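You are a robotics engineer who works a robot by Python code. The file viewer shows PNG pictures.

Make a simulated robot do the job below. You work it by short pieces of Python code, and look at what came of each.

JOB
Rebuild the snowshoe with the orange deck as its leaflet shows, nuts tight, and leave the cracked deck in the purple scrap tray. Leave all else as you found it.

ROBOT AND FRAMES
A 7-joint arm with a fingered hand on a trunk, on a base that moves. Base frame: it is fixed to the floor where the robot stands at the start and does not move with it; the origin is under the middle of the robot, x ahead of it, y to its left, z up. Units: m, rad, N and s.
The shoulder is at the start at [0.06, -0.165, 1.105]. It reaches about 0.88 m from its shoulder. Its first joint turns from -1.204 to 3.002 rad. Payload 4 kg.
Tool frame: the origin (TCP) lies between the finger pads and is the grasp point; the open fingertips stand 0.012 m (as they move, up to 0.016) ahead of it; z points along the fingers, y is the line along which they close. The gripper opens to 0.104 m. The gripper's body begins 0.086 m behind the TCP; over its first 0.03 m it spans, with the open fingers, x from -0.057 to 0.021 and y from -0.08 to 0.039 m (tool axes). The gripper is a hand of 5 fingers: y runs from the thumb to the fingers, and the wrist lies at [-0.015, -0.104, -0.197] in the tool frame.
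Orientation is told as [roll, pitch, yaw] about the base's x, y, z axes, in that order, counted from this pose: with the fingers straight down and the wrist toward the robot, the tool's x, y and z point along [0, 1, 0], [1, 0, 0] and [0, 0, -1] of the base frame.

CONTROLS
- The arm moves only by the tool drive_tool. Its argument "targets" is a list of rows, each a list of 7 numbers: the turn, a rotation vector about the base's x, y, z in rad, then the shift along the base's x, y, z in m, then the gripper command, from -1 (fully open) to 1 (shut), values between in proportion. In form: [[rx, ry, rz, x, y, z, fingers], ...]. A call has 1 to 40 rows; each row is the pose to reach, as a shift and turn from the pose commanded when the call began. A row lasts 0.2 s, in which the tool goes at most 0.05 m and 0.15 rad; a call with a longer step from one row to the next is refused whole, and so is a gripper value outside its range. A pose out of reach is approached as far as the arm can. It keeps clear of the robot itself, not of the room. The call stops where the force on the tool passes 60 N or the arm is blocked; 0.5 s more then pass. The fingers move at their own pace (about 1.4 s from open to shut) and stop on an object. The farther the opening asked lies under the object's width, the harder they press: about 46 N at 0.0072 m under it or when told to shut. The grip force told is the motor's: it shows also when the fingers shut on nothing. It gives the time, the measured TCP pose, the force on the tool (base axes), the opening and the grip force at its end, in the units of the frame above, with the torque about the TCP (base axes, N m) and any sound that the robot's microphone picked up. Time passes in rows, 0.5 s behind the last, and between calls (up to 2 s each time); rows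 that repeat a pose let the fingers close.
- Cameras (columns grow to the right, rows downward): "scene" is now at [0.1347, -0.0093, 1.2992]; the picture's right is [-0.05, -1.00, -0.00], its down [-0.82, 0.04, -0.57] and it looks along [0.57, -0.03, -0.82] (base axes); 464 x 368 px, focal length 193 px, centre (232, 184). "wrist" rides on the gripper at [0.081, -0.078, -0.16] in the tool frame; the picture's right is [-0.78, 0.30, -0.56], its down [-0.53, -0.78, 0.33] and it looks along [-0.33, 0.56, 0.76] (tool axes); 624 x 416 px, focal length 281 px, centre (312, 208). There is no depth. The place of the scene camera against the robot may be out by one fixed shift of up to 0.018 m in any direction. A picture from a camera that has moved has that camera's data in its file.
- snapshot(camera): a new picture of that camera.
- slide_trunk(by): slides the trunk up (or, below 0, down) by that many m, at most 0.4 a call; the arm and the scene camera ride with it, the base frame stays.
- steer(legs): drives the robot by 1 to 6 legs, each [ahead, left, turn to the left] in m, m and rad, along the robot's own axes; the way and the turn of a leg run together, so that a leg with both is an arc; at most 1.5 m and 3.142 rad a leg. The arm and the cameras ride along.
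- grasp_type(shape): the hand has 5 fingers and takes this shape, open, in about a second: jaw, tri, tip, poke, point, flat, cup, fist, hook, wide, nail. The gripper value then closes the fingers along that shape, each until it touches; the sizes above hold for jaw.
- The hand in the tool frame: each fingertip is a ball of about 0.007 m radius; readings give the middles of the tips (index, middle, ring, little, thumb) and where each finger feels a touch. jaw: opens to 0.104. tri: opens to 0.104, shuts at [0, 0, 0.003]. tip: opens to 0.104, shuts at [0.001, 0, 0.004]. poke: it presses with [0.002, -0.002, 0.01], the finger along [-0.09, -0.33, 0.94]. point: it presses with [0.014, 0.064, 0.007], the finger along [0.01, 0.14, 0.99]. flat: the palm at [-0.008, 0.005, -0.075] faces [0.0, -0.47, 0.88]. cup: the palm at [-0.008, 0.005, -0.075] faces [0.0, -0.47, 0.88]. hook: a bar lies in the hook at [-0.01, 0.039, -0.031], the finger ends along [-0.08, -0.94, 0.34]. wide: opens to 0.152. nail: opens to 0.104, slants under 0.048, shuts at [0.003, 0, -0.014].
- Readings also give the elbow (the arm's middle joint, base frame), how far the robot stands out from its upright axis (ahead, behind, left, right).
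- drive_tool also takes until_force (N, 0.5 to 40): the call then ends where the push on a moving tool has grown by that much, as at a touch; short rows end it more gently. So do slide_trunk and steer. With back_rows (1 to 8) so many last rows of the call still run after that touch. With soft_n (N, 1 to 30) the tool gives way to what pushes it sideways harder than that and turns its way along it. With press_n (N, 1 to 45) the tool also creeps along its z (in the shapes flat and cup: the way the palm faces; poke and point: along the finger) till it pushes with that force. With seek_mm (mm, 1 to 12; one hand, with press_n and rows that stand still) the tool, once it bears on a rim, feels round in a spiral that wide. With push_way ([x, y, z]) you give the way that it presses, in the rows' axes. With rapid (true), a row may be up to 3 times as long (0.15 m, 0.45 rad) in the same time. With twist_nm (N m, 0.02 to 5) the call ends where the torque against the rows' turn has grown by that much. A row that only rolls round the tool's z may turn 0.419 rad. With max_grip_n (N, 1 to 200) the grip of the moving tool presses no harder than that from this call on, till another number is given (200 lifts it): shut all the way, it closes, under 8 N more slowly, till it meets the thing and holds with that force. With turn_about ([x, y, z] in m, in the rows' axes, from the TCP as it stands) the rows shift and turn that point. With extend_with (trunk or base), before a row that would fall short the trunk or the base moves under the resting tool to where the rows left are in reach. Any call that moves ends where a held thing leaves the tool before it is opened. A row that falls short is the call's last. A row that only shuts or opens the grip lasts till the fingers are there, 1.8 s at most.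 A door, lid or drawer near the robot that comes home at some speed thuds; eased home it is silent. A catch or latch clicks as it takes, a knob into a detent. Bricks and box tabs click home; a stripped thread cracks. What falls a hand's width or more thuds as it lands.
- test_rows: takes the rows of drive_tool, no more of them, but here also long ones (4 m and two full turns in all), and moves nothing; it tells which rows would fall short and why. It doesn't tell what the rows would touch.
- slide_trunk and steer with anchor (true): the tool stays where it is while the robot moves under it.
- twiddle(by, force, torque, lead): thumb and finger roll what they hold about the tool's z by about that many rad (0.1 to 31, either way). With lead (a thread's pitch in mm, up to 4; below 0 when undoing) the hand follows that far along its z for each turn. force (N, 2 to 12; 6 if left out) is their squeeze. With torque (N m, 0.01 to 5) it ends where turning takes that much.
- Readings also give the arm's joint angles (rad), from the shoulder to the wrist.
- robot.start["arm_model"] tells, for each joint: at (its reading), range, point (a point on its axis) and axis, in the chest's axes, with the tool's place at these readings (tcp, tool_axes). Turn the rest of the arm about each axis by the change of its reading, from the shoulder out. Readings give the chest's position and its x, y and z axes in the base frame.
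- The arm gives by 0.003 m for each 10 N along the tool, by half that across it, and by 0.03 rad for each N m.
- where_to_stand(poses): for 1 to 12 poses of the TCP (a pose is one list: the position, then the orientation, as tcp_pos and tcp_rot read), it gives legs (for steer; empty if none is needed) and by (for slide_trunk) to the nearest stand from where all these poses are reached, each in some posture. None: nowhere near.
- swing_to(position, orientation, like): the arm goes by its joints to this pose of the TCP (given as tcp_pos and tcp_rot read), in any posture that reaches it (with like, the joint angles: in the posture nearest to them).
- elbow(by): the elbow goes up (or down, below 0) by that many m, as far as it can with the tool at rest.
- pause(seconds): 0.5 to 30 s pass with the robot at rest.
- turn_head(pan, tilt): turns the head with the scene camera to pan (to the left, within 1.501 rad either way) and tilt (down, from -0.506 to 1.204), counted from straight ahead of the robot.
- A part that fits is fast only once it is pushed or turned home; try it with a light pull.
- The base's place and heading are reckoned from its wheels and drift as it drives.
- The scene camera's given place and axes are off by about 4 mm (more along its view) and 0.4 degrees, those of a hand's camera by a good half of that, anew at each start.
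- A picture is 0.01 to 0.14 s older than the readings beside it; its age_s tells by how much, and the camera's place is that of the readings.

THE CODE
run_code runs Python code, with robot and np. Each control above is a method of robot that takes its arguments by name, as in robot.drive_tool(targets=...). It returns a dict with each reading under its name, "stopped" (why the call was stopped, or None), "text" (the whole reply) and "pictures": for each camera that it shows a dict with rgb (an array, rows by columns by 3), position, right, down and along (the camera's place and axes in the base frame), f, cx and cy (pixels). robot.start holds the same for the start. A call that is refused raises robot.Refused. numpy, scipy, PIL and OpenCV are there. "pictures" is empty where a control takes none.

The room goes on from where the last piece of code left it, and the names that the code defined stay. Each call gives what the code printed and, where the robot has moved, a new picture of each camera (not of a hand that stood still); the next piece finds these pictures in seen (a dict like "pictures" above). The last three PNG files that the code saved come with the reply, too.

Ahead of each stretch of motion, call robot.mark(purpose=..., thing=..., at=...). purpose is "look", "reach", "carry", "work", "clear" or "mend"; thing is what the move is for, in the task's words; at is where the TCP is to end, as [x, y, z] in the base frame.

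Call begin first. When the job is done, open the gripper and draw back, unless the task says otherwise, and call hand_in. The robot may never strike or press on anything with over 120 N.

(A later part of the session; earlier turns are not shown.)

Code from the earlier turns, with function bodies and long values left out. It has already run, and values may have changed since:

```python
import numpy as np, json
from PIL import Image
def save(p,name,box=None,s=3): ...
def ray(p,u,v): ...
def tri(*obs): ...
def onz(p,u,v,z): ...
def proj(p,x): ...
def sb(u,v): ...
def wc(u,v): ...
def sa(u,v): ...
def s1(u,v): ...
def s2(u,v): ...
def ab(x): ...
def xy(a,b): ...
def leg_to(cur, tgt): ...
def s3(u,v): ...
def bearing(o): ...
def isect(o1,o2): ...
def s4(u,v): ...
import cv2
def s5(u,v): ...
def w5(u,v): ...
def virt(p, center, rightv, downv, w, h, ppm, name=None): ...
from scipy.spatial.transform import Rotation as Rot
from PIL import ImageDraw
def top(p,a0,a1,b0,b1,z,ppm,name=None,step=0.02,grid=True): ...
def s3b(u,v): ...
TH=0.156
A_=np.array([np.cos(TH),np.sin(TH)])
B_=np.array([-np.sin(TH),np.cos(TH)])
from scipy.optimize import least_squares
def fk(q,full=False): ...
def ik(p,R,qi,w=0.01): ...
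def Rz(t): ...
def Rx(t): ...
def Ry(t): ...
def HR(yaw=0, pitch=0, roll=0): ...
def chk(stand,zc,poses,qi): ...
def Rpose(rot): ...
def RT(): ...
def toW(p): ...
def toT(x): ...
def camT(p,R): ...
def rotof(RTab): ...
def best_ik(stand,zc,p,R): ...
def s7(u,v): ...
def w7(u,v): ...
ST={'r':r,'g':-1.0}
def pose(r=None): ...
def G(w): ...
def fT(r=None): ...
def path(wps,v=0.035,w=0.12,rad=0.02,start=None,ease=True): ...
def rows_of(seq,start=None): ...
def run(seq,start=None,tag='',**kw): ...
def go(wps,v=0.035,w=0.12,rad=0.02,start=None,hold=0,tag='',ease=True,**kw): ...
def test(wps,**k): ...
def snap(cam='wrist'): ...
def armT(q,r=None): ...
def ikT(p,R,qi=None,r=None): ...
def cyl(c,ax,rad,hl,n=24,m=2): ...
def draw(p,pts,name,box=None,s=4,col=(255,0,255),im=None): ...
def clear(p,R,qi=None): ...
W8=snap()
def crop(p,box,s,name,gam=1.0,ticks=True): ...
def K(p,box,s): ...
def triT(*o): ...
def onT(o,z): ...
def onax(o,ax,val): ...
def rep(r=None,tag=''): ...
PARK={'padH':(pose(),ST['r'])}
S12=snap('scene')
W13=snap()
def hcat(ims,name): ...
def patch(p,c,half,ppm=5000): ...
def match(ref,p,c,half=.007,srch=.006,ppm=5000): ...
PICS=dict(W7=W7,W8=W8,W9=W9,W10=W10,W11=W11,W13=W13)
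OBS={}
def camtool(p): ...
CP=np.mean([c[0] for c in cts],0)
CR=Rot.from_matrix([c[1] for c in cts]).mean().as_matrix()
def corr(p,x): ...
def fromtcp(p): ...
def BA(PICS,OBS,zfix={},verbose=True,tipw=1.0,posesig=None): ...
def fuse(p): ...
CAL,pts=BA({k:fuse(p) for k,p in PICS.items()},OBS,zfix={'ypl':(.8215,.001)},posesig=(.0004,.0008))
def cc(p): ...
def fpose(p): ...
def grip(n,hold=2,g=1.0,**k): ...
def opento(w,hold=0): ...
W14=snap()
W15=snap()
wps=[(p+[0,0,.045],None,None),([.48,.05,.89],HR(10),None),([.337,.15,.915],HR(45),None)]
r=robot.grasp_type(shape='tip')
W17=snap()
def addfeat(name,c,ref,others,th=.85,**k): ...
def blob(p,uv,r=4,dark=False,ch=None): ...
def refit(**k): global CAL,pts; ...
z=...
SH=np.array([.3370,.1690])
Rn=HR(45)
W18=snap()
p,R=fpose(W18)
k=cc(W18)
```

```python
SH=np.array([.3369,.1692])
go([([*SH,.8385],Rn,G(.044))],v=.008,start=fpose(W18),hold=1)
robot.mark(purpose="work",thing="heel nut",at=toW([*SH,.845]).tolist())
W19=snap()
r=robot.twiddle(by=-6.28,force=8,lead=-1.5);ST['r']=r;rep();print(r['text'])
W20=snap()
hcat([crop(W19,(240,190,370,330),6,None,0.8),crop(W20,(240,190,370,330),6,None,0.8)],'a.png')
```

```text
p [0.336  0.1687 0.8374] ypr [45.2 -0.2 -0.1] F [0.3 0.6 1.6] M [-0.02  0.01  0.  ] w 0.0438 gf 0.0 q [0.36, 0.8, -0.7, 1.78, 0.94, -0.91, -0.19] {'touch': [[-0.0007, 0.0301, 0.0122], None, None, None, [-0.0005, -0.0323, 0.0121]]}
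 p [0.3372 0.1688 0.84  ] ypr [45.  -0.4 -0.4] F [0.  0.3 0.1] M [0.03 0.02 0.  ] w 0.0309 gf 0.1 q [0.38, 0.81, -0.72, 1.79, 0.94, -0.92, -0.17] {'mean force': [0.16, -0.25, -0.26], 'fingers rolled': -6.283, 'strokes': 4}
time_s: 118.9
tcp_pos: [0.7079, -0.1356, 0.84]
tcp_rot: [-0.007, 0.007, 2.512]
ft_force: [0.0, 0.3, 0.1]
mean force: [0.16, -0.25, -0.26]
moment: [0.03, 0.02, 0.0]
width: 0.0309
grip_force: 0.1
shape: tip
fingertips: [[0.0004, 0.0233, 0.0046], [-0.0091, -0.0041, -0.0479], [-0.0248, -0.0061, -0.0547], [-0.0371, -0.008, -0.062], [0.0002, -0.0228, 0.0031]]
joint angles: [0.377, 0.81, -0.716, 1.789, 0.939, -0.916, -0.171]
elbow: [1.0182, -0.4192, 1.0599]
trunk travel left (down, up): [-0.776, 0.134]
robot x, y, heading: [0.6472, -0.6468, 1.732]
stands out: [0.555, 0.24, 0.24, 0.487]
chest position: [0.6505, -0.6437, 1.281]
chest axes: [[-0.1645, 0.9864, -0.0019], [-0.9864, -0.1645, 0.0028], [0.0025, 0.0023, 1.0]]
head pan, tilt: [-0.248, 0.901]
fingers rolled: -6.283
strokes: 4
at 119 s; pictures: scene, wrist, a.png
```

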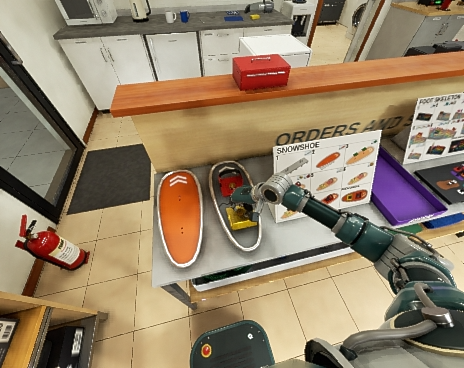

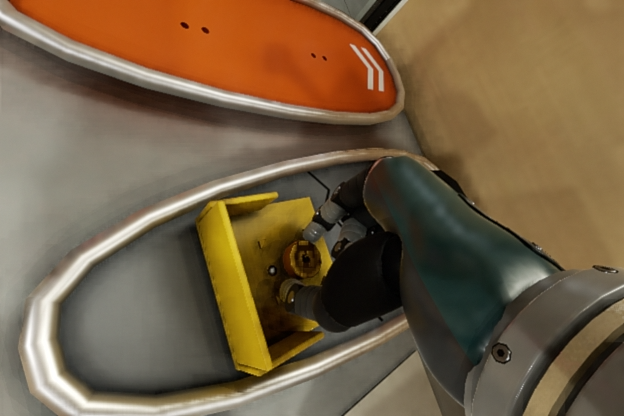

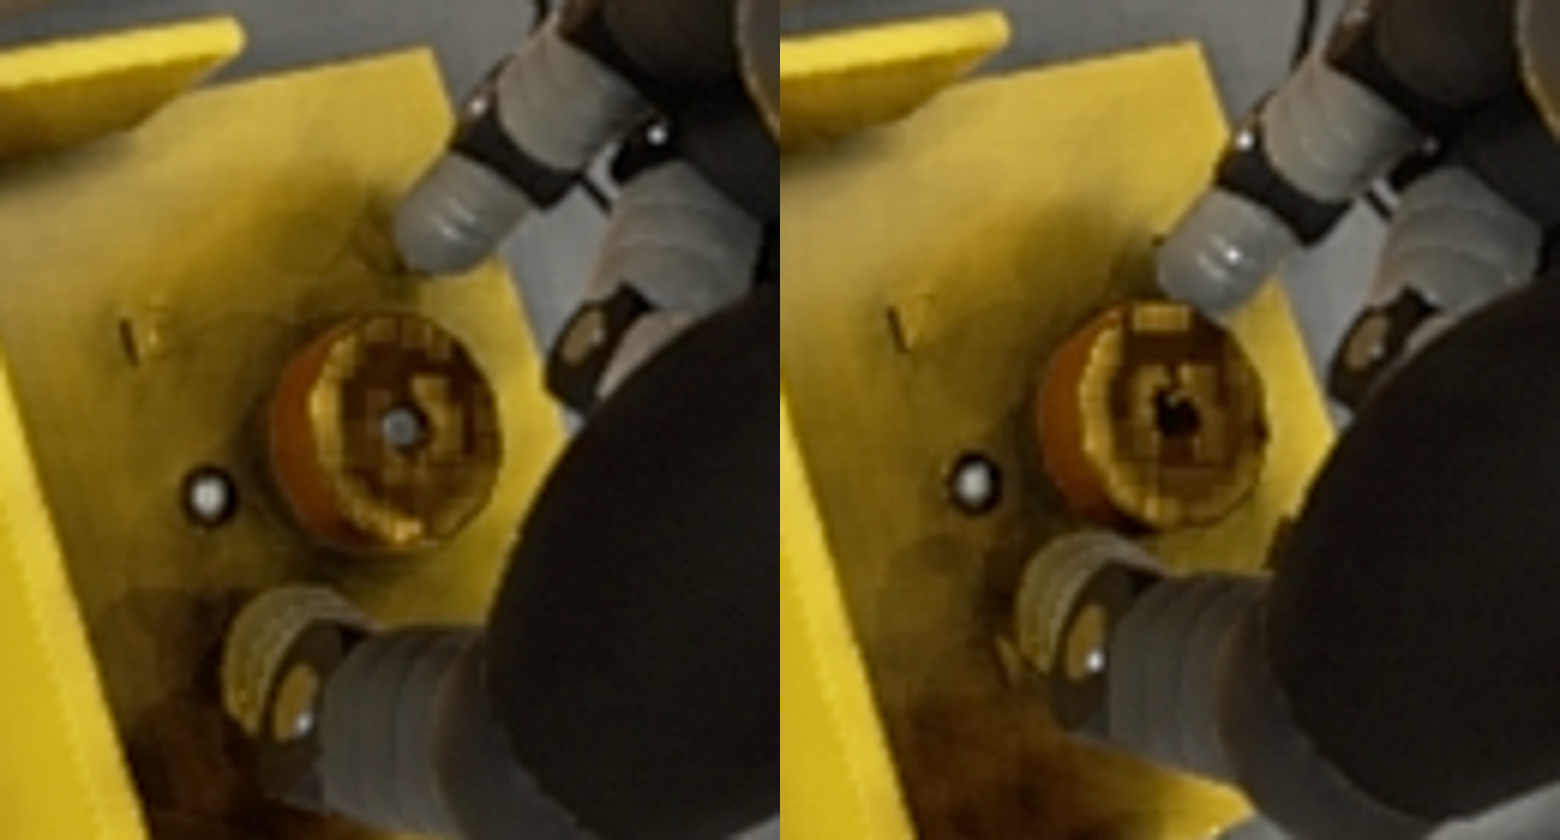

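```python
def fitcircle_edges(p,c,z,r0,angs,dr=.003,ppm=10000):
    """edge of a disc in a top view at height z: centre, radius"""
    h=r0+dr+.002;im=virt(p,toW([c[0],c[1],z]),np.r_[A_,0],-np.r_[B_,0],2*h,2*h,ppm).astype('float32');im=cv2.GaussianBlur(im,(0,0),2);n=im.shape[0]/2;E=[]
    for t in np.radians(angs):
        rr=np.linspace(r0-dr,r0+dr,61);u=(n+rr*np.cos(t)*ppm-.5).astype('float32');v=(n-rr*np.sin(t)*ppm-.5).astype('float32')
        x=cv2.remap(im,u[None],v[None],cv2.INTER_LINEAR)[0];g=np.linalg.norm(np.gradient(x,axis=0),axis=1);i=g.argmax();E.append([c[0]+rr[i]*np.cos(t),c[1]+rr[i]*np.sin(t)])
    E=np.array(E);s=least_squares(lambda x:np.r_[(np.hypot(*(E-x[:2]).T)-x[2])/.0003,(x[2]-r0)/.0003],[c[0],c[1],r0],loss='soft_l1');return s.x.round(5),np.std(s.fun).round(2)
ims=[]
for p_ in (W18,W19,W20):
    k=cc(p_);pin=onT((k,*blob(p_,proj(k,toW([.337,.1516,.821])),4)),.821)
    c_=fitcircle_edges(k,SH,.8385,.0128,np.r_[np.arange(0,100,6),np.arange(160,200,6)],dr=.002)
    print(pin,c_,c_[0][:2]-pin[:2],toT(k['position']).round(3))
    ims.append(top(k,0.315,0.36,0.135,0.19,.8385,11000,step=0.005))
hcat(ims,'a.png')
```

```text
[0.337  0.1511 0.821 ] (array([0.33716, 0.1695 , 0.01276]), np.float64(1.62)) [0.00016 0.0184 ] [0.338 0.056 1.021]
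[0.3366 0.151  0.821 ] (array([0.33712, 0.16954, 0.01287]), np.float64(1.6)) [0.00052 0.01854] [0.334 0.056 1.   ]
[0.3363 0.1521 0.821 ] (array([0.33684, 0.17067, 0.01322]), np.float64(2.05)) [0.00054 0.01857] [0.334 0.056 1.003]
at 119 s; pictures: a.png
```

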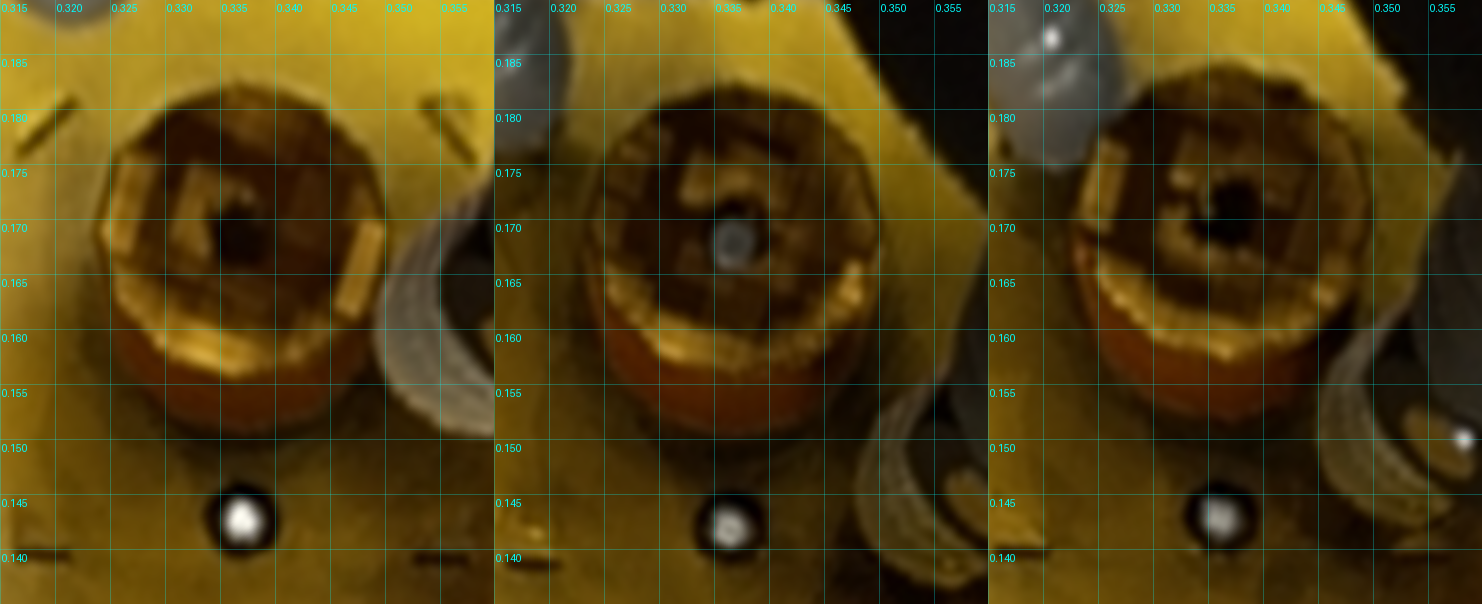

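```python
r=robot.twiddle(by=-12.57,force=6,lead=-1.25);ST['r']=r;rep()
W21=snap()
ims=[top(cc(p_),0.315,0.36,0.135,0.195,.8385,11000,step=0.005) for p_ in (W19,W20,W21)];hcat(ims,'a.png')
crop(W21,(240,190,370,330),6,'b.png',0.8);
```

```text
p [0.3359 0.1697 0.8437] ypr [45.7 -0.5 -1.3] F [-0.4  0.8  0.9] M [0.02 0.03 0.01] w 0.0323 gf 0.0 q [0.39, 0.81, -0.73, 1.8, 0.93, -0.92, -0.17] {'mean force': [0.14, 0.02, -0.14], 'fingers rolled': -12.566, 'strokes': 6}
at 184 s; pictures: scene, wrist, a.png, b.png
```

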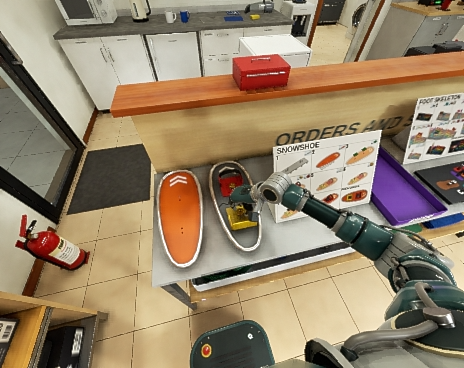

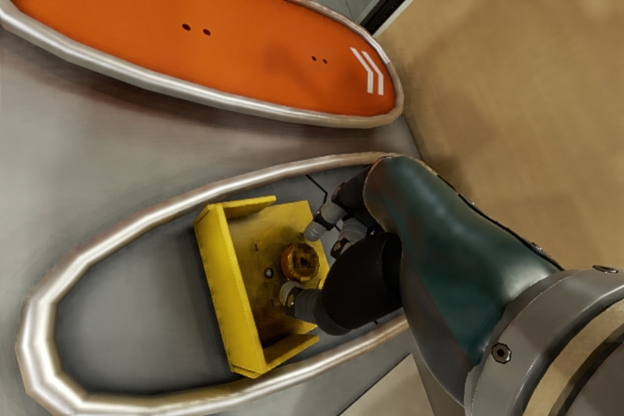

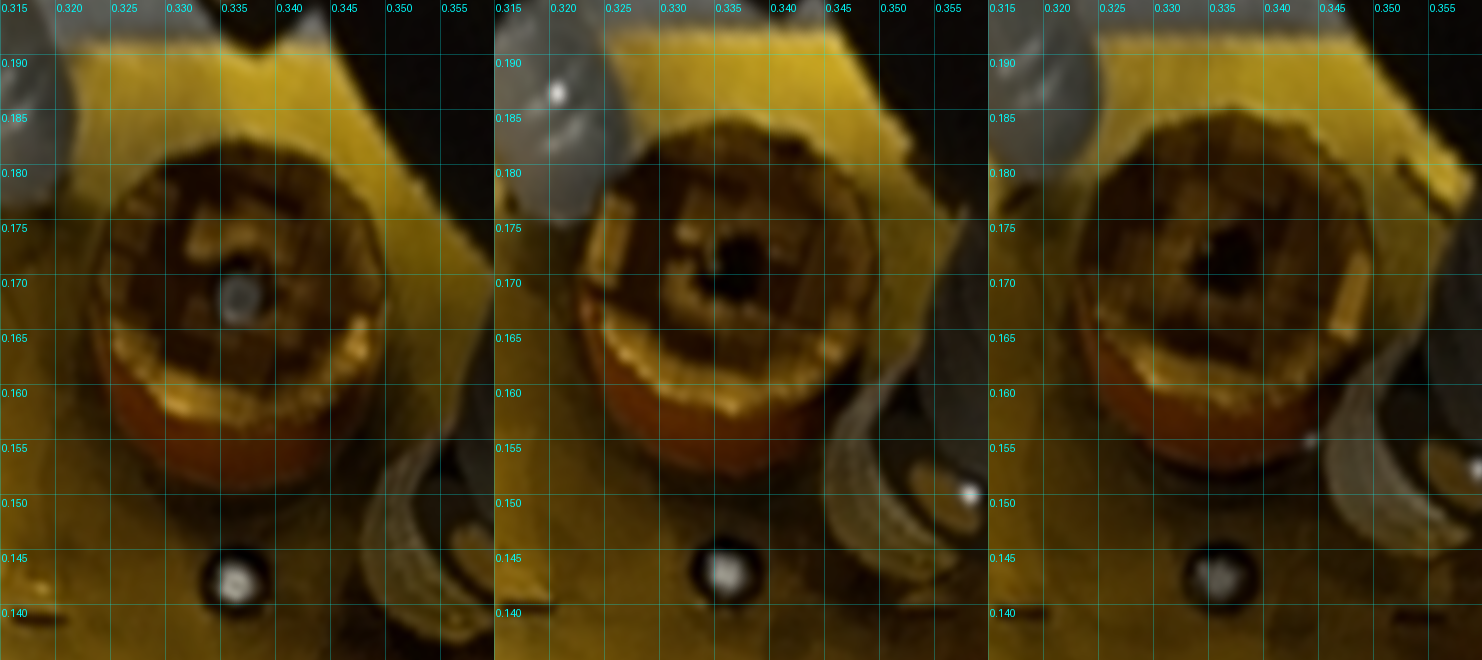

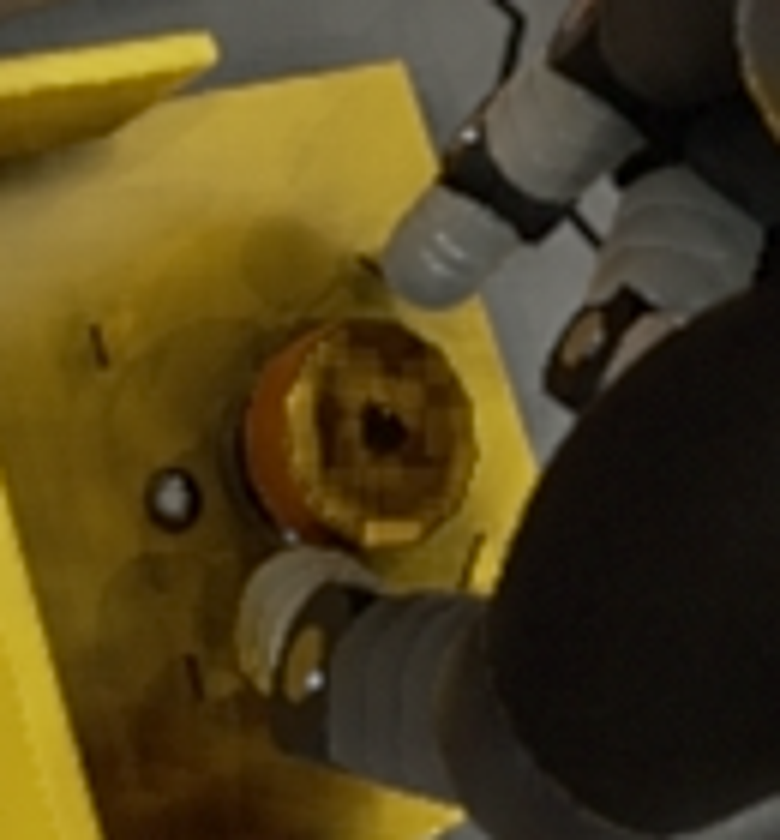

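```python
import time
t0=time.time()
ST['g']=G(.033)
go([([*SH,.8412],Rn,None)],v=.004,start=fpose(W21))
r=robot.twiddle(by=-18.85,force=6,lead=-0.8);ST['r']=r;rep();print(time.time()-t0)
W22=snap()
ims=[top(cc(p_),0.315,0.36,0.135,0.195,.8385,11000,step=0.005) for p_ in (W19,W21,W22)];hcat(ims,'a.png')
crop(W22,(240,190,370,330),6,'b.png',0.8);
```

```text
 p [0.3365 0.1698 0.8436] ypr [45.3 -0.2 -0.2] F [-0.   0.5 -0.3] M [-0.01 -0.01 -0.01] w 0.0323 gf 0.1 q [0.39, 0.82, -0.73, 1.79, 0.95, -0.91, -0.17] {}
 p [0.3352 0.1679 0.8503] ypr [-165.1    0.5   -0.6] F [ 0.1  0.8 -0.9] M [0.   0.02 0.  ] w 0.0194 gf 6.4 q [1.07, 0.42, -1.4, 1.11, 1.46, -1.92, -2.68] {'stopped': 'it has come off its thread and is still held', 'touch': [[0.0009, 0.011, 0.0038], None, None, None, [0.0005, -0.0136, 0.003]], 'fingers rolled': -8.901, 'strokes': 4}
29.297096967697144
at 221 s; pictures: scene, wrist, a.png, b.png
```

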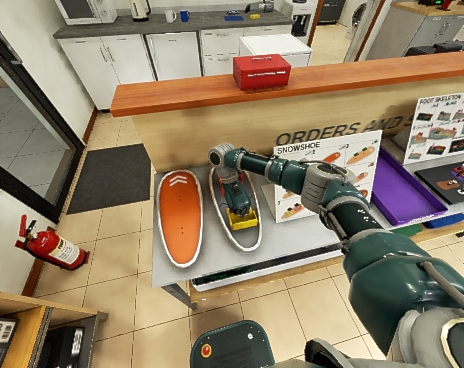

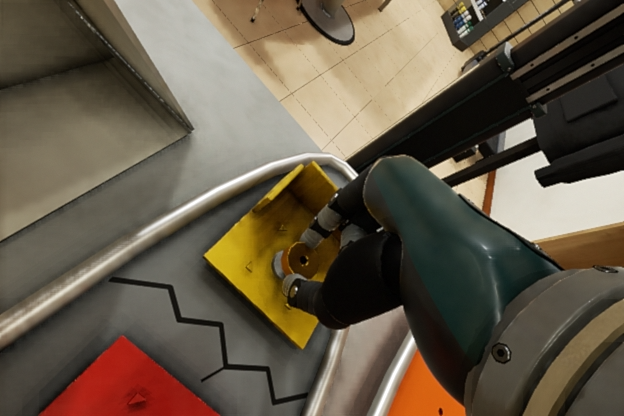

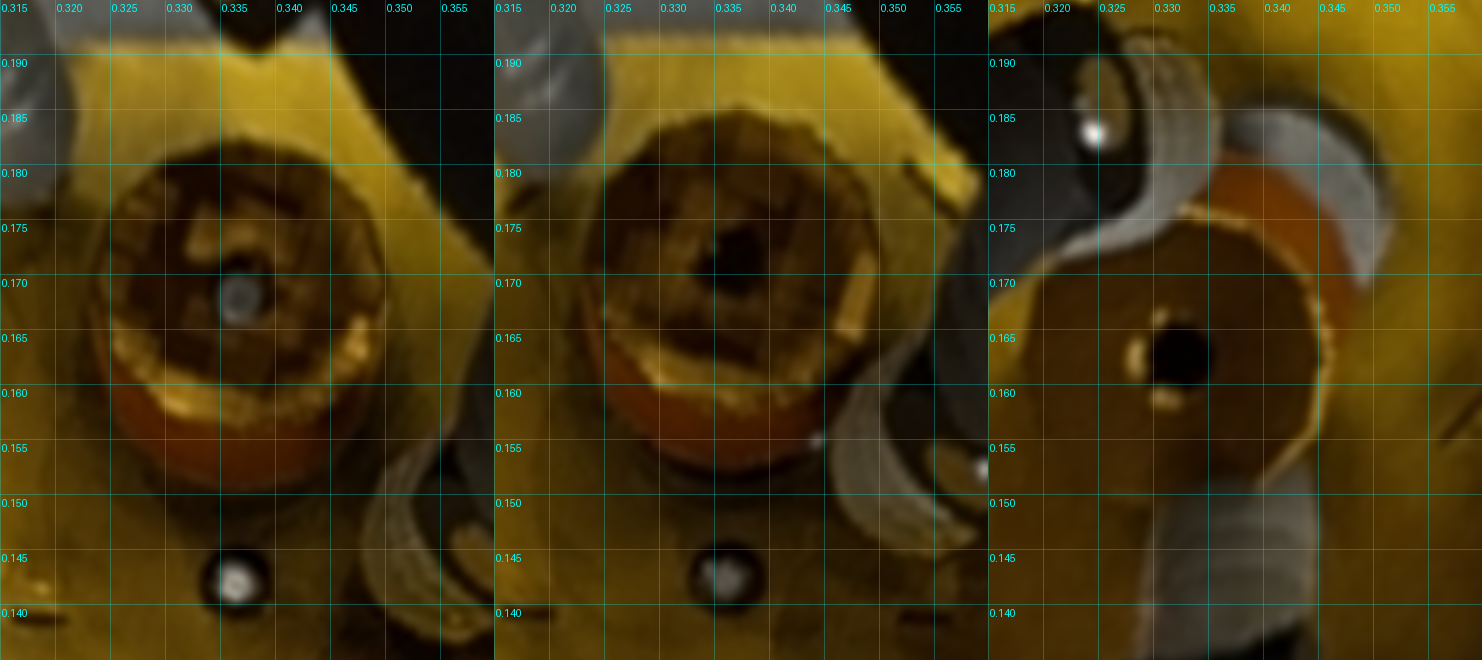

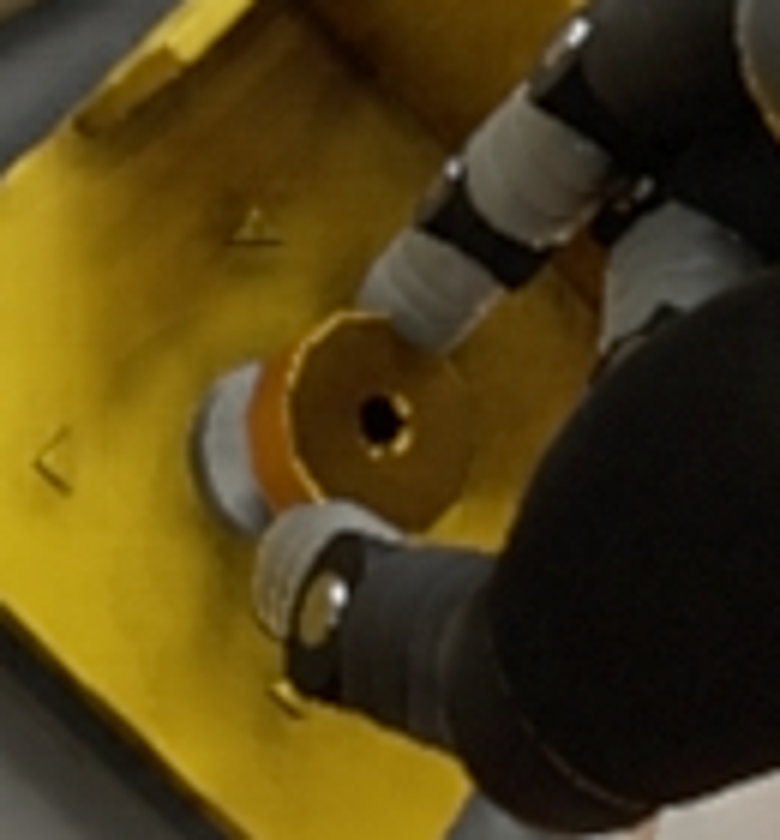

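```python
S22=snap('scene')
hcat([crop(p_,(260,115,400,235),6,None) for p_ in (S12,S22)],'a.png')
ST['g']=1.0
p,R=fpose(W22)
k=cc(W22)
o=K(k,(240,190),6)(381,421)
for z in (.846,.848,.85): x=onT(o,z);print(z,x,R.T@(x-p))
wps=[(p+[0,0,.04],None,None),([.345,.10,.905],HR(140),None),([.40,.04,.89],HR(70),None),([.52,.025,.84],HR(10),None),([.525,.025,.80],HR(10),None)]
test(wps)
qi=None
for pp,RR,g in path(wps)[::3]:
    c_=clear(pp,RR,qi);qi=c_['q'];print(pp.round(3),c_)
```

```text
0.846 [0.335 0.167 0.846] [-0.00015032  0.0006843   0.00406575]
0.848 [0.3357 0.1682 0.848 ] [ 0.00081513 -0.00027523  0.00204654]
0.85 [0.3365 0.1694 0.85  ] [ 1.87720827e-03 -1.20900621e-03  2.66248344e-05]
would fall short: row 29, 30, 31 (row 29: joint 3, 7 at its end (1 is at the shoulder); short by 0.005 m and 2.339 rad; another posture of the arm reaches the last pose; with extend_with the robot looks for a place from which the rows are in reach)
fingertips at the last pose, as now bent (base frame): [[0.91, -0.234, 0.795], [0.925, -0.248, 0.858], [0.942, -0.245, 0.864], [0.953, -0.241, 0.87], [0.922, -0.267, 0.797]]
[0.335 0.168 0.864] {'err': np.float64(0.0), 'leaf': np.float64(0.053), 'slab': np.float64(0.095), 'q': [1.08, 0.43, -1.39, 1.13, 1.48, -1.94, -2.67], 'm': np.float64(0.07)}
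[0.338 0.149 0.894] {'err': np.float64(0.0), 'leaf': np.float64(0.027), 'slab': np.float64(0.087), 'q': [1.06, 0.54, -1.3, 1.28, 1.6, -1.93, -2.37], 'm': np.float64(0.08)}
[0.341 0.124 0.9  ] {'err': np.float64(0.0), 'leaf': np.float64(0.057), 'slab': np.float64(0.11), 'q': [0.99, 0.67, -1.21, 1.43, 1.7, -1.79, -2.04], 'm': np.float64(0.22)}
[0.346 0.1   0.904] {'err': np.float64(0.0), 'leaf': np.float64(0.064), 'slab': np.float64(0.143), 'q': [0.9, 0.82, -1.14, 1.6, 1.76, -1.6, -1.74], 'm': np.float64(0.41)}
[0.361 0.082 0.901] {'err': np.float64(0.0), 'leaf': np.float64(0.06), 'slab': np.float64(0.185), 'q': [0.79, 0.98, -1.09, 1.74, 1.79, -1.36, -1.5], 'm': np.float64(0.64)}
[0.377 0.065 0.896] {'err': np.float64(0.0), 'leaf': np.float64(0.098), 'slab': np.float64(0.235), 'q': [0.68, 1.15, -1.07, 1.88, 1.77, -1.09, -1.25], 'm': np.float64(0.63)}
[0.393 0.048 0.892] {'err': np.float64(0.0), 'leaf': np.float64(0.125), 'slab': np.float64(0.286), 'q': [0.58, 1.31, -1.08, 2.02, 1.68, -0.78, -0.94], 'm': np.float64(0.5)}
[0.423 0.037 0.881] {'err': np.float64(0.0), 'leaf': np.float64(0.147), 'slab': np.float64(0.33), 'q': [0.48, 1.44, -1.12, 2.09, 1.47, -0.5, -0.54], 'm': np.float64(0.42)}
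[0.463 0.032 0.864] {'err': np.float64(0.0), 'leaf': np.float64(0.162), 'slab': np.float64(0.363), 'q': [0.35, 1.52, -1.12, 2.11, 0.92, -0.32, 0.2], 'm': np.float64(0.4)}
[0.503 0.027 0.847] {'err': np.float64(0.0), 'leaf': np.float64(0.174), 'slab': np.float64(0.394), 'q': [0.26, 1.56, -1.15, 2.11, 0.18, -0.37, 1.16], 'm': np.float64(0.4)}
[0.525 0.025 0.8  ] {'err': np.float64(0.0), 'leaf': np.float64(0.157), 'slab': np.float64(0.42), 'q': [0.16, 1.47, -1.12, 1.99, -0.07, -0.41, 1.46], 'm': np.float64(0.52)}
at 221 s; pictures: scene, wrist, a.png
```

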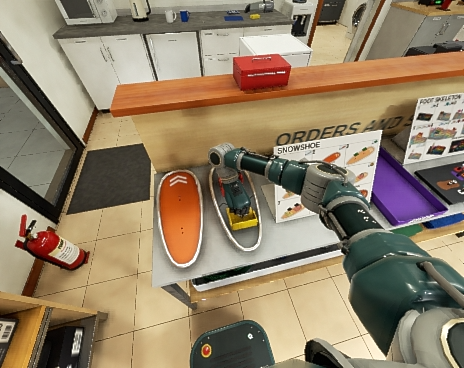

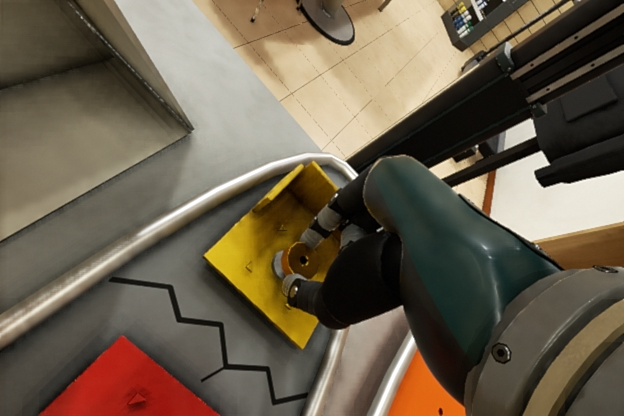

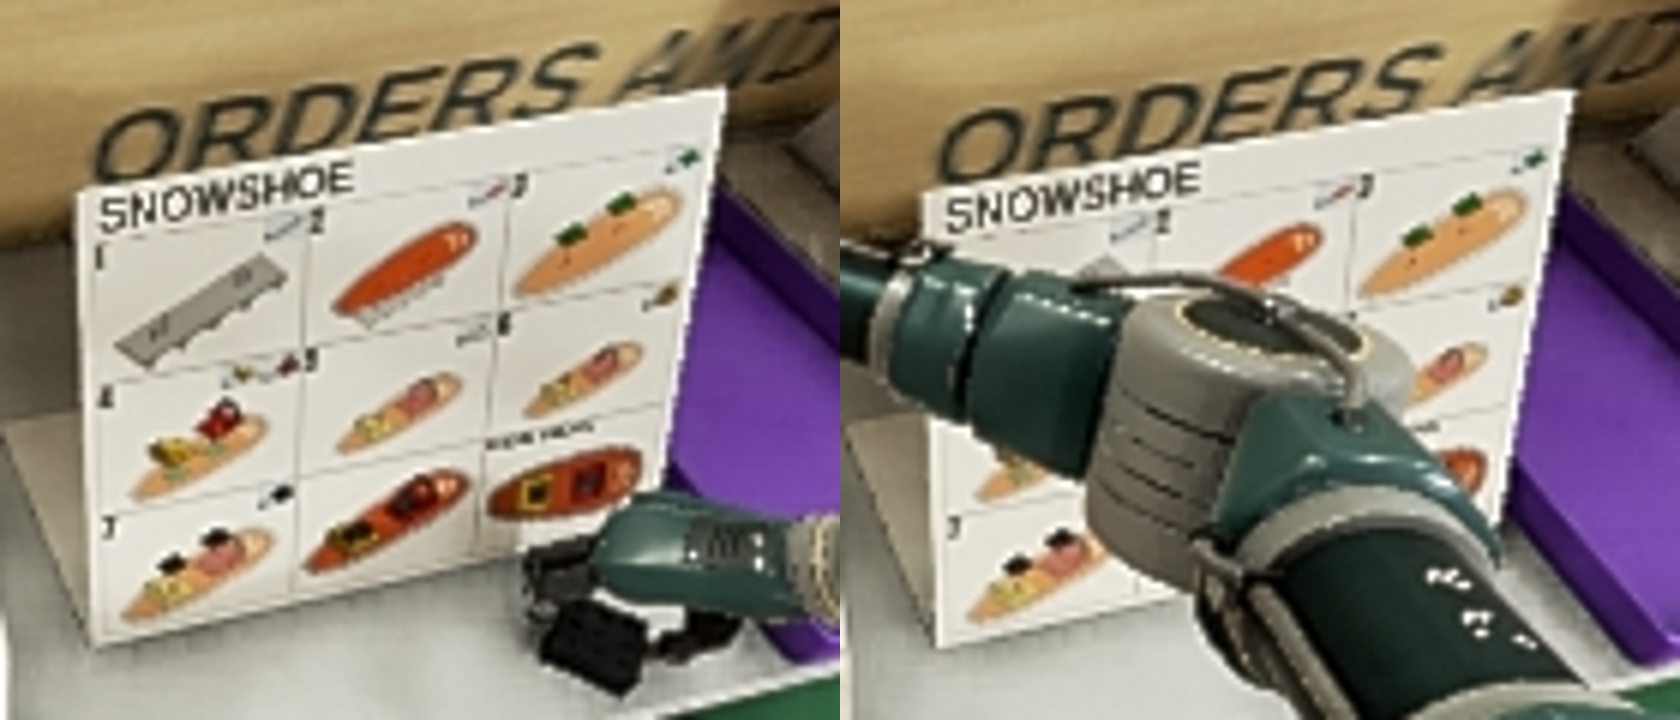

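```python
for w_ in ([(p+[0,0,.04],None,None),([.34,.11,.905],HR(120),None),([.36,.07,.89],HR(30),None),([.50,.03,.83],HR(0),None),([.525,.025,.80],HR(0),None)],
   [(p+[0,0,.04],None,None),([.34,.11,.905],HR(120),None),([.36,.07,.89],HR(20),None),([.50,.03,.83],HR(-20),None),([.525,.025,.80],HR(-20),None)],
   [(p+[0,0,.04],None,None),([.345,.10,.905],HR(140),None),([.50,.03,.83],HR(75),None),([.525,.025,.80],HR(70),None)]):
    test(w_,w=.14)
```

```text
would fall short: row 25, 26, 27, 28, 29 (row 25: joint 3, 7 at its end (1 is at the shoulder); short by 0.012 m and 2.042 rad; another posture of the arm reaches the last pose; with extend_with the robot looks for a place from which the rows are in reach)
fingertips at the last pose, as now bent (base frame): [[0.913, -0.233, 0.795], [0.925, -0.249, 0.858], [0.942, -0.25, 0.864], [0.954, -0.248, 0.87], [0.919, -0.267, 0.797]]
would fall short: row 25, 26, 27, 28, 29, 30, 31 (row 25: joint 3, 7 at its end (1 is at the shoulder); short by 0.008 m and 2.007 rad; another posture of the arm reaches the last pose; with extend_with the robot looks for a place from which the rows are in reach)
fingertips at the last pose, as now bent (base frame): [[0.918, -0.233, 0.795], [0.924, -0.252, 0.858], [0.94, -0.258, 0.864], [0.952, -0.261, 0.87], [0.913, -0.267, 0.797]]
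every row is in reach
fingertips at the last pose, as now bent (base frame): [[0.9, -0.247, 0.795], [0.92, -0.241, 0.858], [0.926, -0.225, 0.864], [0.928, -0.213, 0.87], [0.935, -0.252, 0.797]]
at 221 s; pictures: scene, wrist
```

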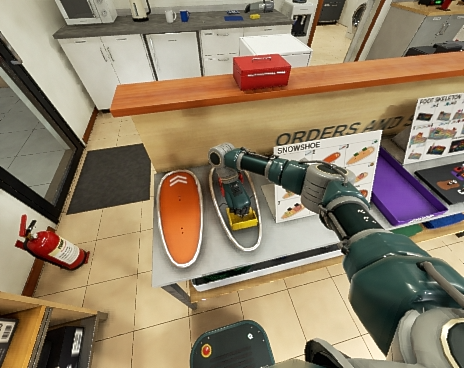

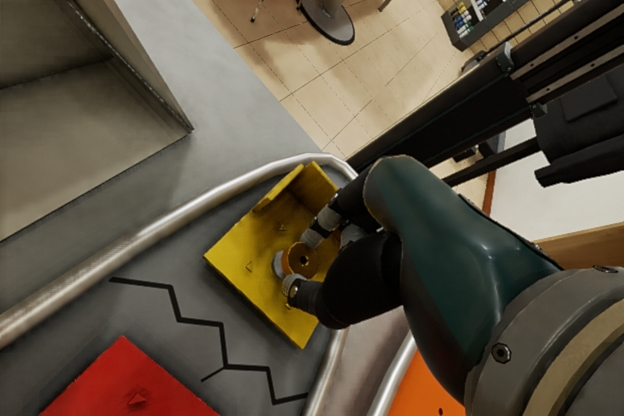

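```python
def rows_of(seq,start=None):
    p0,Rs=start or pose();M=Rz(TH);out=[];prev=np.zeros(3)
    for p,R,g in seq:
        rv=Rot.from_matrix(R@Rs.T).as_rotvec();n=np.linalg.norm(rv)
        if n>1:
            alt=rv*(1-2*np.pi/n)
            if np.linalg.norm(alt-prev)<np.linalg.norm(rv-prev): rv=alt
        prev=rv;out.append([*(M@rv),*(M@(p-p0)),float(np.clip(g,-1,1))])
    return out
for w_ in (wps,[(p+[0,0,.04],None,None),([.34,.11,.905],HR(130),None),([.39,.05,.89],HR(65),None),([.51,.028,.83],HR(20),None),([.525,.025,.80],HR(20),None)]): test(w_,w=.14)
```

```text
every row is in reach
fingertips at the last pose, as now bent (base frame): [[0.91, -0.234, 0.795], [0.925, -0.248, 0.858], [0.942, -0.245, 0.864], [0.953, -0.241, 0.87], [0.922, -0.267, 0.797]]
every row is in reach
fingertips at the last pose, as now bent (base frame): [[0.908, -0.235, 0.795], [0.924, -0.246, 0.858], [0.941, -0.241, 0.864], [0.951, -0.235, 0.87], [0.925, -0.265, 0.797]]
at 221 s; pictures: scene, wrist
```

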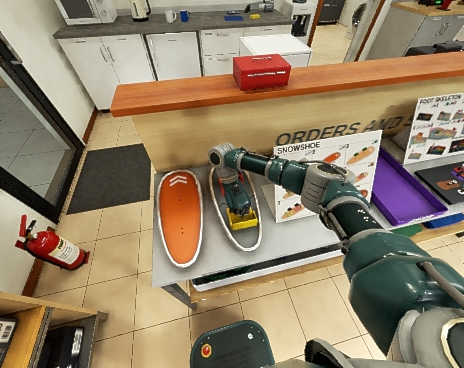

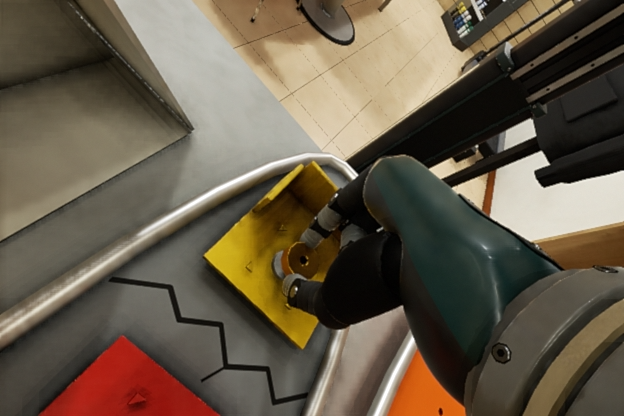

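```python
robot.mark(purpose="carry",thing="heel nut",at=toW([.525,.028,.792]).tolist())
p,R=pose()
w_=[(p+[0,0,.04],None,None),([.34,.11,.905],HR(130),None),([.39,.05,.89],HR(65),None),([.51,.03,.83],HR(20),None),([.525,.028,.80],HR(20),None)]
seq=[(p+[0,0,.003],R,1.0),(p+[0,0,.009],R,1.0)]+path(w_,w=.14,start=(p+[0,0,.009],R))
run(seq,max_grip_n=8)
go([([.525,.028,.786],HR(20),None)],v=.002,until_force=2.5,ease=False)
W23=snap();PARK['nutH']=(fpose(W23),ST['r'])
crop(W23,(240,190,370,330),6,'b.png',0.8);
```

```text
p [0.525  0.0287 0.8002] ypr [20.1 -0.3  0.2] F [-0.8  0.3 -0.2] M [-0.01 -0.05 -0.03] w 0.0185 gf 8.0 q [0.39, 1.48, -1.33, 1.96, 0.1, -0.26, 1.18] {'touch': [[0.0016, 0.0102, 0.0037], None, None, None, [0.0003, -0.0136, 0.0032]]}
 p [0.5249 0.0264 0.7923] ypr [20.2  0.1  0. ] F [ 0.5 -0.5  1.2] M [ 0.02  0.04 -0.01] w 0.0192 gf 7.4 q [0.35, 1.47, -1.31, 1.94, 0.0, -0.26, 1.26] {'stopped': "stopped in row 6: the force on the tool changed by as much as was asked; the commanded pose now lies on the row's line, as far along as the tool got", 'touch': [[0.0011, 0.0115, 0.0036], None, None, None, [-0.0006, -0.0136, 0.0026]]}
at 229 s; pictures: scene, wrist, b.png
```

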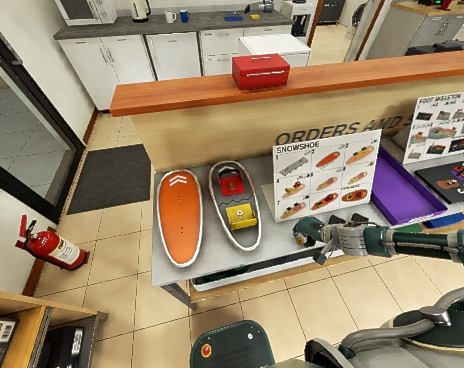

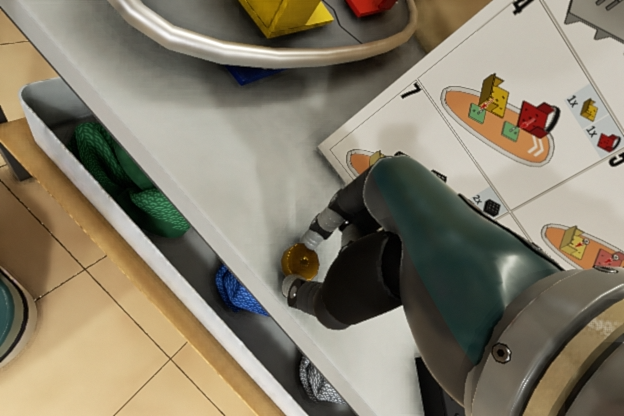

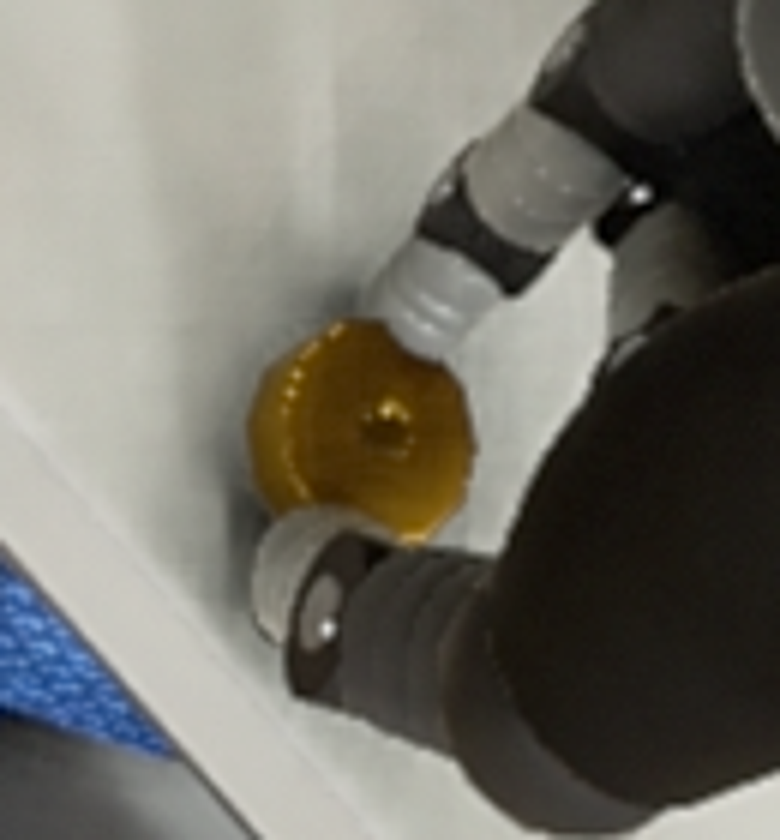

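```python
def toolcam(p):
    d=corr(dict(position=CP,right=CR[:,0],down=CR[:,1],along=CR[:,2],f=280.8,cx=312,cy=208),CAL);d['rgb']=p['rgb'];return d
def sideview(p,x,name=None):
    im=Image.fromarray(virt(toolcam(p),[x,0,-.03],[0,1,0],[0,0,1],.16,.10,7000)).point(lambda v:255*(v/255)**.6);d=ImageDraw.Draw(im,'RGBA')
    for y in np.arange(-.07,.08,.01): d.line([((y+.08)*7000,0),((y+.08)*7000,700)],fill=(0,255,255,80));d.text(((y+.08)*7000+2,2),'%.2f'%y,fill=(0,255,255))
    for z in np.arange(-.07,.02,.01): d.line([(0,(z+.08)*7000),(1120,(z+.08)*7000)],fill=(0,255,255,80));d.text((2,(z+.08)*7000+2),'%.2f'%z,fill=(0,255,255))
    if name: im.save(name)
    return im
sideview(W21,.002,'a.png')
k14=K(cc(W14),(180,140),4)
for o in [(340,37),(428,97),(25,545),(152,598)]: print(onT(k14(*o),.8535))
crop(W23,(180,0,420,110),5,'b.png',0.8);
# strap from the rear: plane b=0.337
im=virt(cc(W8),toW([.338,.337,.85]),np.r_[A_,0],[0,0,-1],.12,.06,8000,'c.png')
```

```text
[0.3883 0.3534 0.8535]
[0.3876 0.3354 0.8535]
[0.293  0.3553 0.8535]
[0.2936 0.3385 0.8535]
at 229 s; pictures: a.png, b.png, c.png
```

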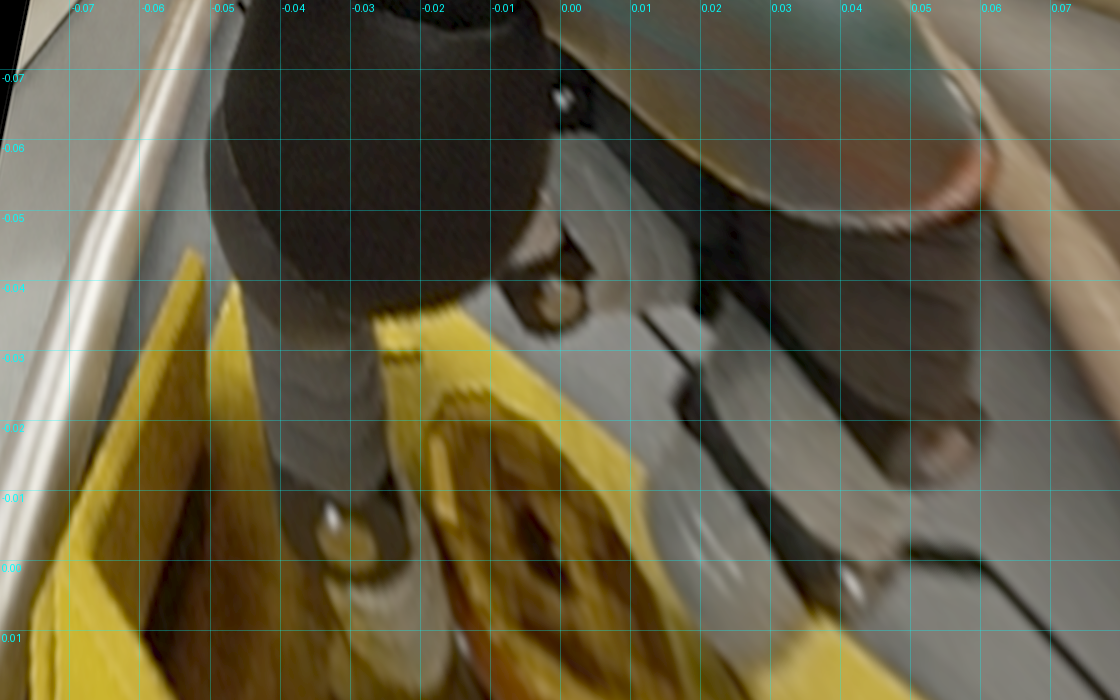

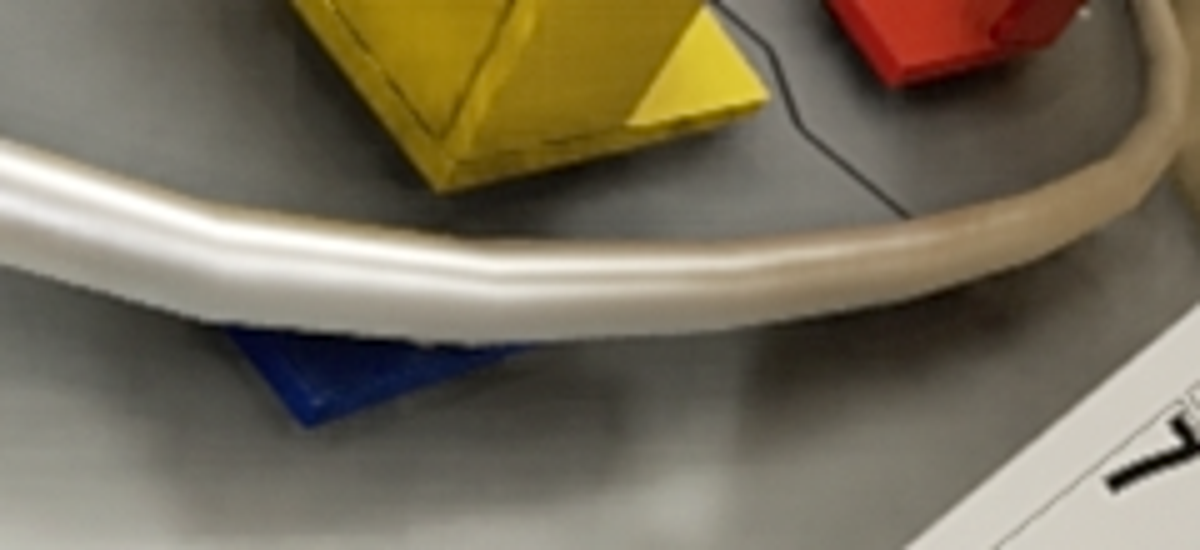

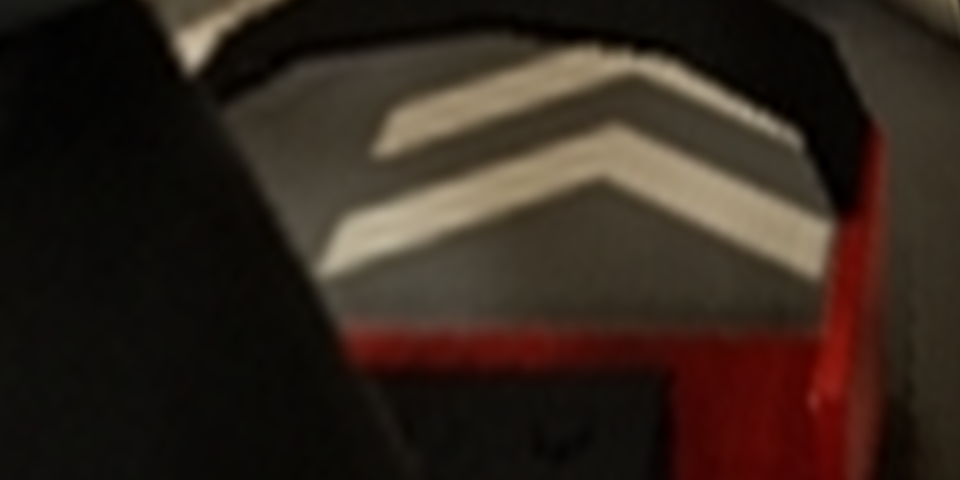

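```python
robot.mark(purpose="clear",thing="heel nut",at=toW([.525,.028,.83]).tolist())
opento(.04)
p,R=pose()
STo=np.array([.3385,.2985])
robot.mark(purpose="reach",thing="toe nut",at=toW([*STo,.8385]).tolist())
wps=[(p+[0,0,.04],None,None),([.42,.08,.895],HR(-15),None),([.35,.22,.90],HR(-80),None),([*STo,.885],HR(-110),G(.036))]
test(wps+[([*STo,.8385],HR(-130),None),(None,HR(-50),None)],w=.14)
go(wps,v=.04,w=.14)
W24=snap();print(ST['r']['fingertips'])
crop(W24,(180,170,350,340),6,'a.png',0.7);
```

```text
open p [0.5242 0.0276 0.7932] ypr [20.2  0.   0. ] F [0.2 0.7 0.5] M [ 0.02 -0.   -0.02] w 0.0413 gf 0.1 q [0.35, 1.47, -1.31, 1.94, 0.01, -0.26, 1.25] {'mean force': [0.14, 0.0, 0.47]}
would fall short: row 21, 22 (row 21: the arm is stretched; short by 0.012 m and 0.087 rad; another posture of the arm reaches the last pose; with extend_with the robot looks for a place from which the rows are in reach)
fingertips at the last pose, as now bent (base frame): [[0.708, 0.013, 0.834], [0.695, -0.015, 0.886], [0.704, -0.029, 0.894], [0.713, -0.037, 0.901], [0.671, -0.029, 0.835]]
 p [0.3406 0.2984 0.8858] ypr [-1.099e+02 -1.000e-01 -1.000e-01] F [ 0.1 -0.1 -0.2] M [-0.03 -0.02  0.01] w 0.0385 gf 0.2 q [1.11, 0.15, -1.19, 0.77, 0.63, -1.95, 2.44] {}
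[[0.0002, 0.0258, 0.004], [-0.0087, -0.0039, -0.0479], [-0.0248, -0.0063, -0.0546], [-0.0366, -0.0081, -0.0614], [0.0, -0.0263, 0.0031]]
at 236 s; pictures: scene, wrist, a.png
```

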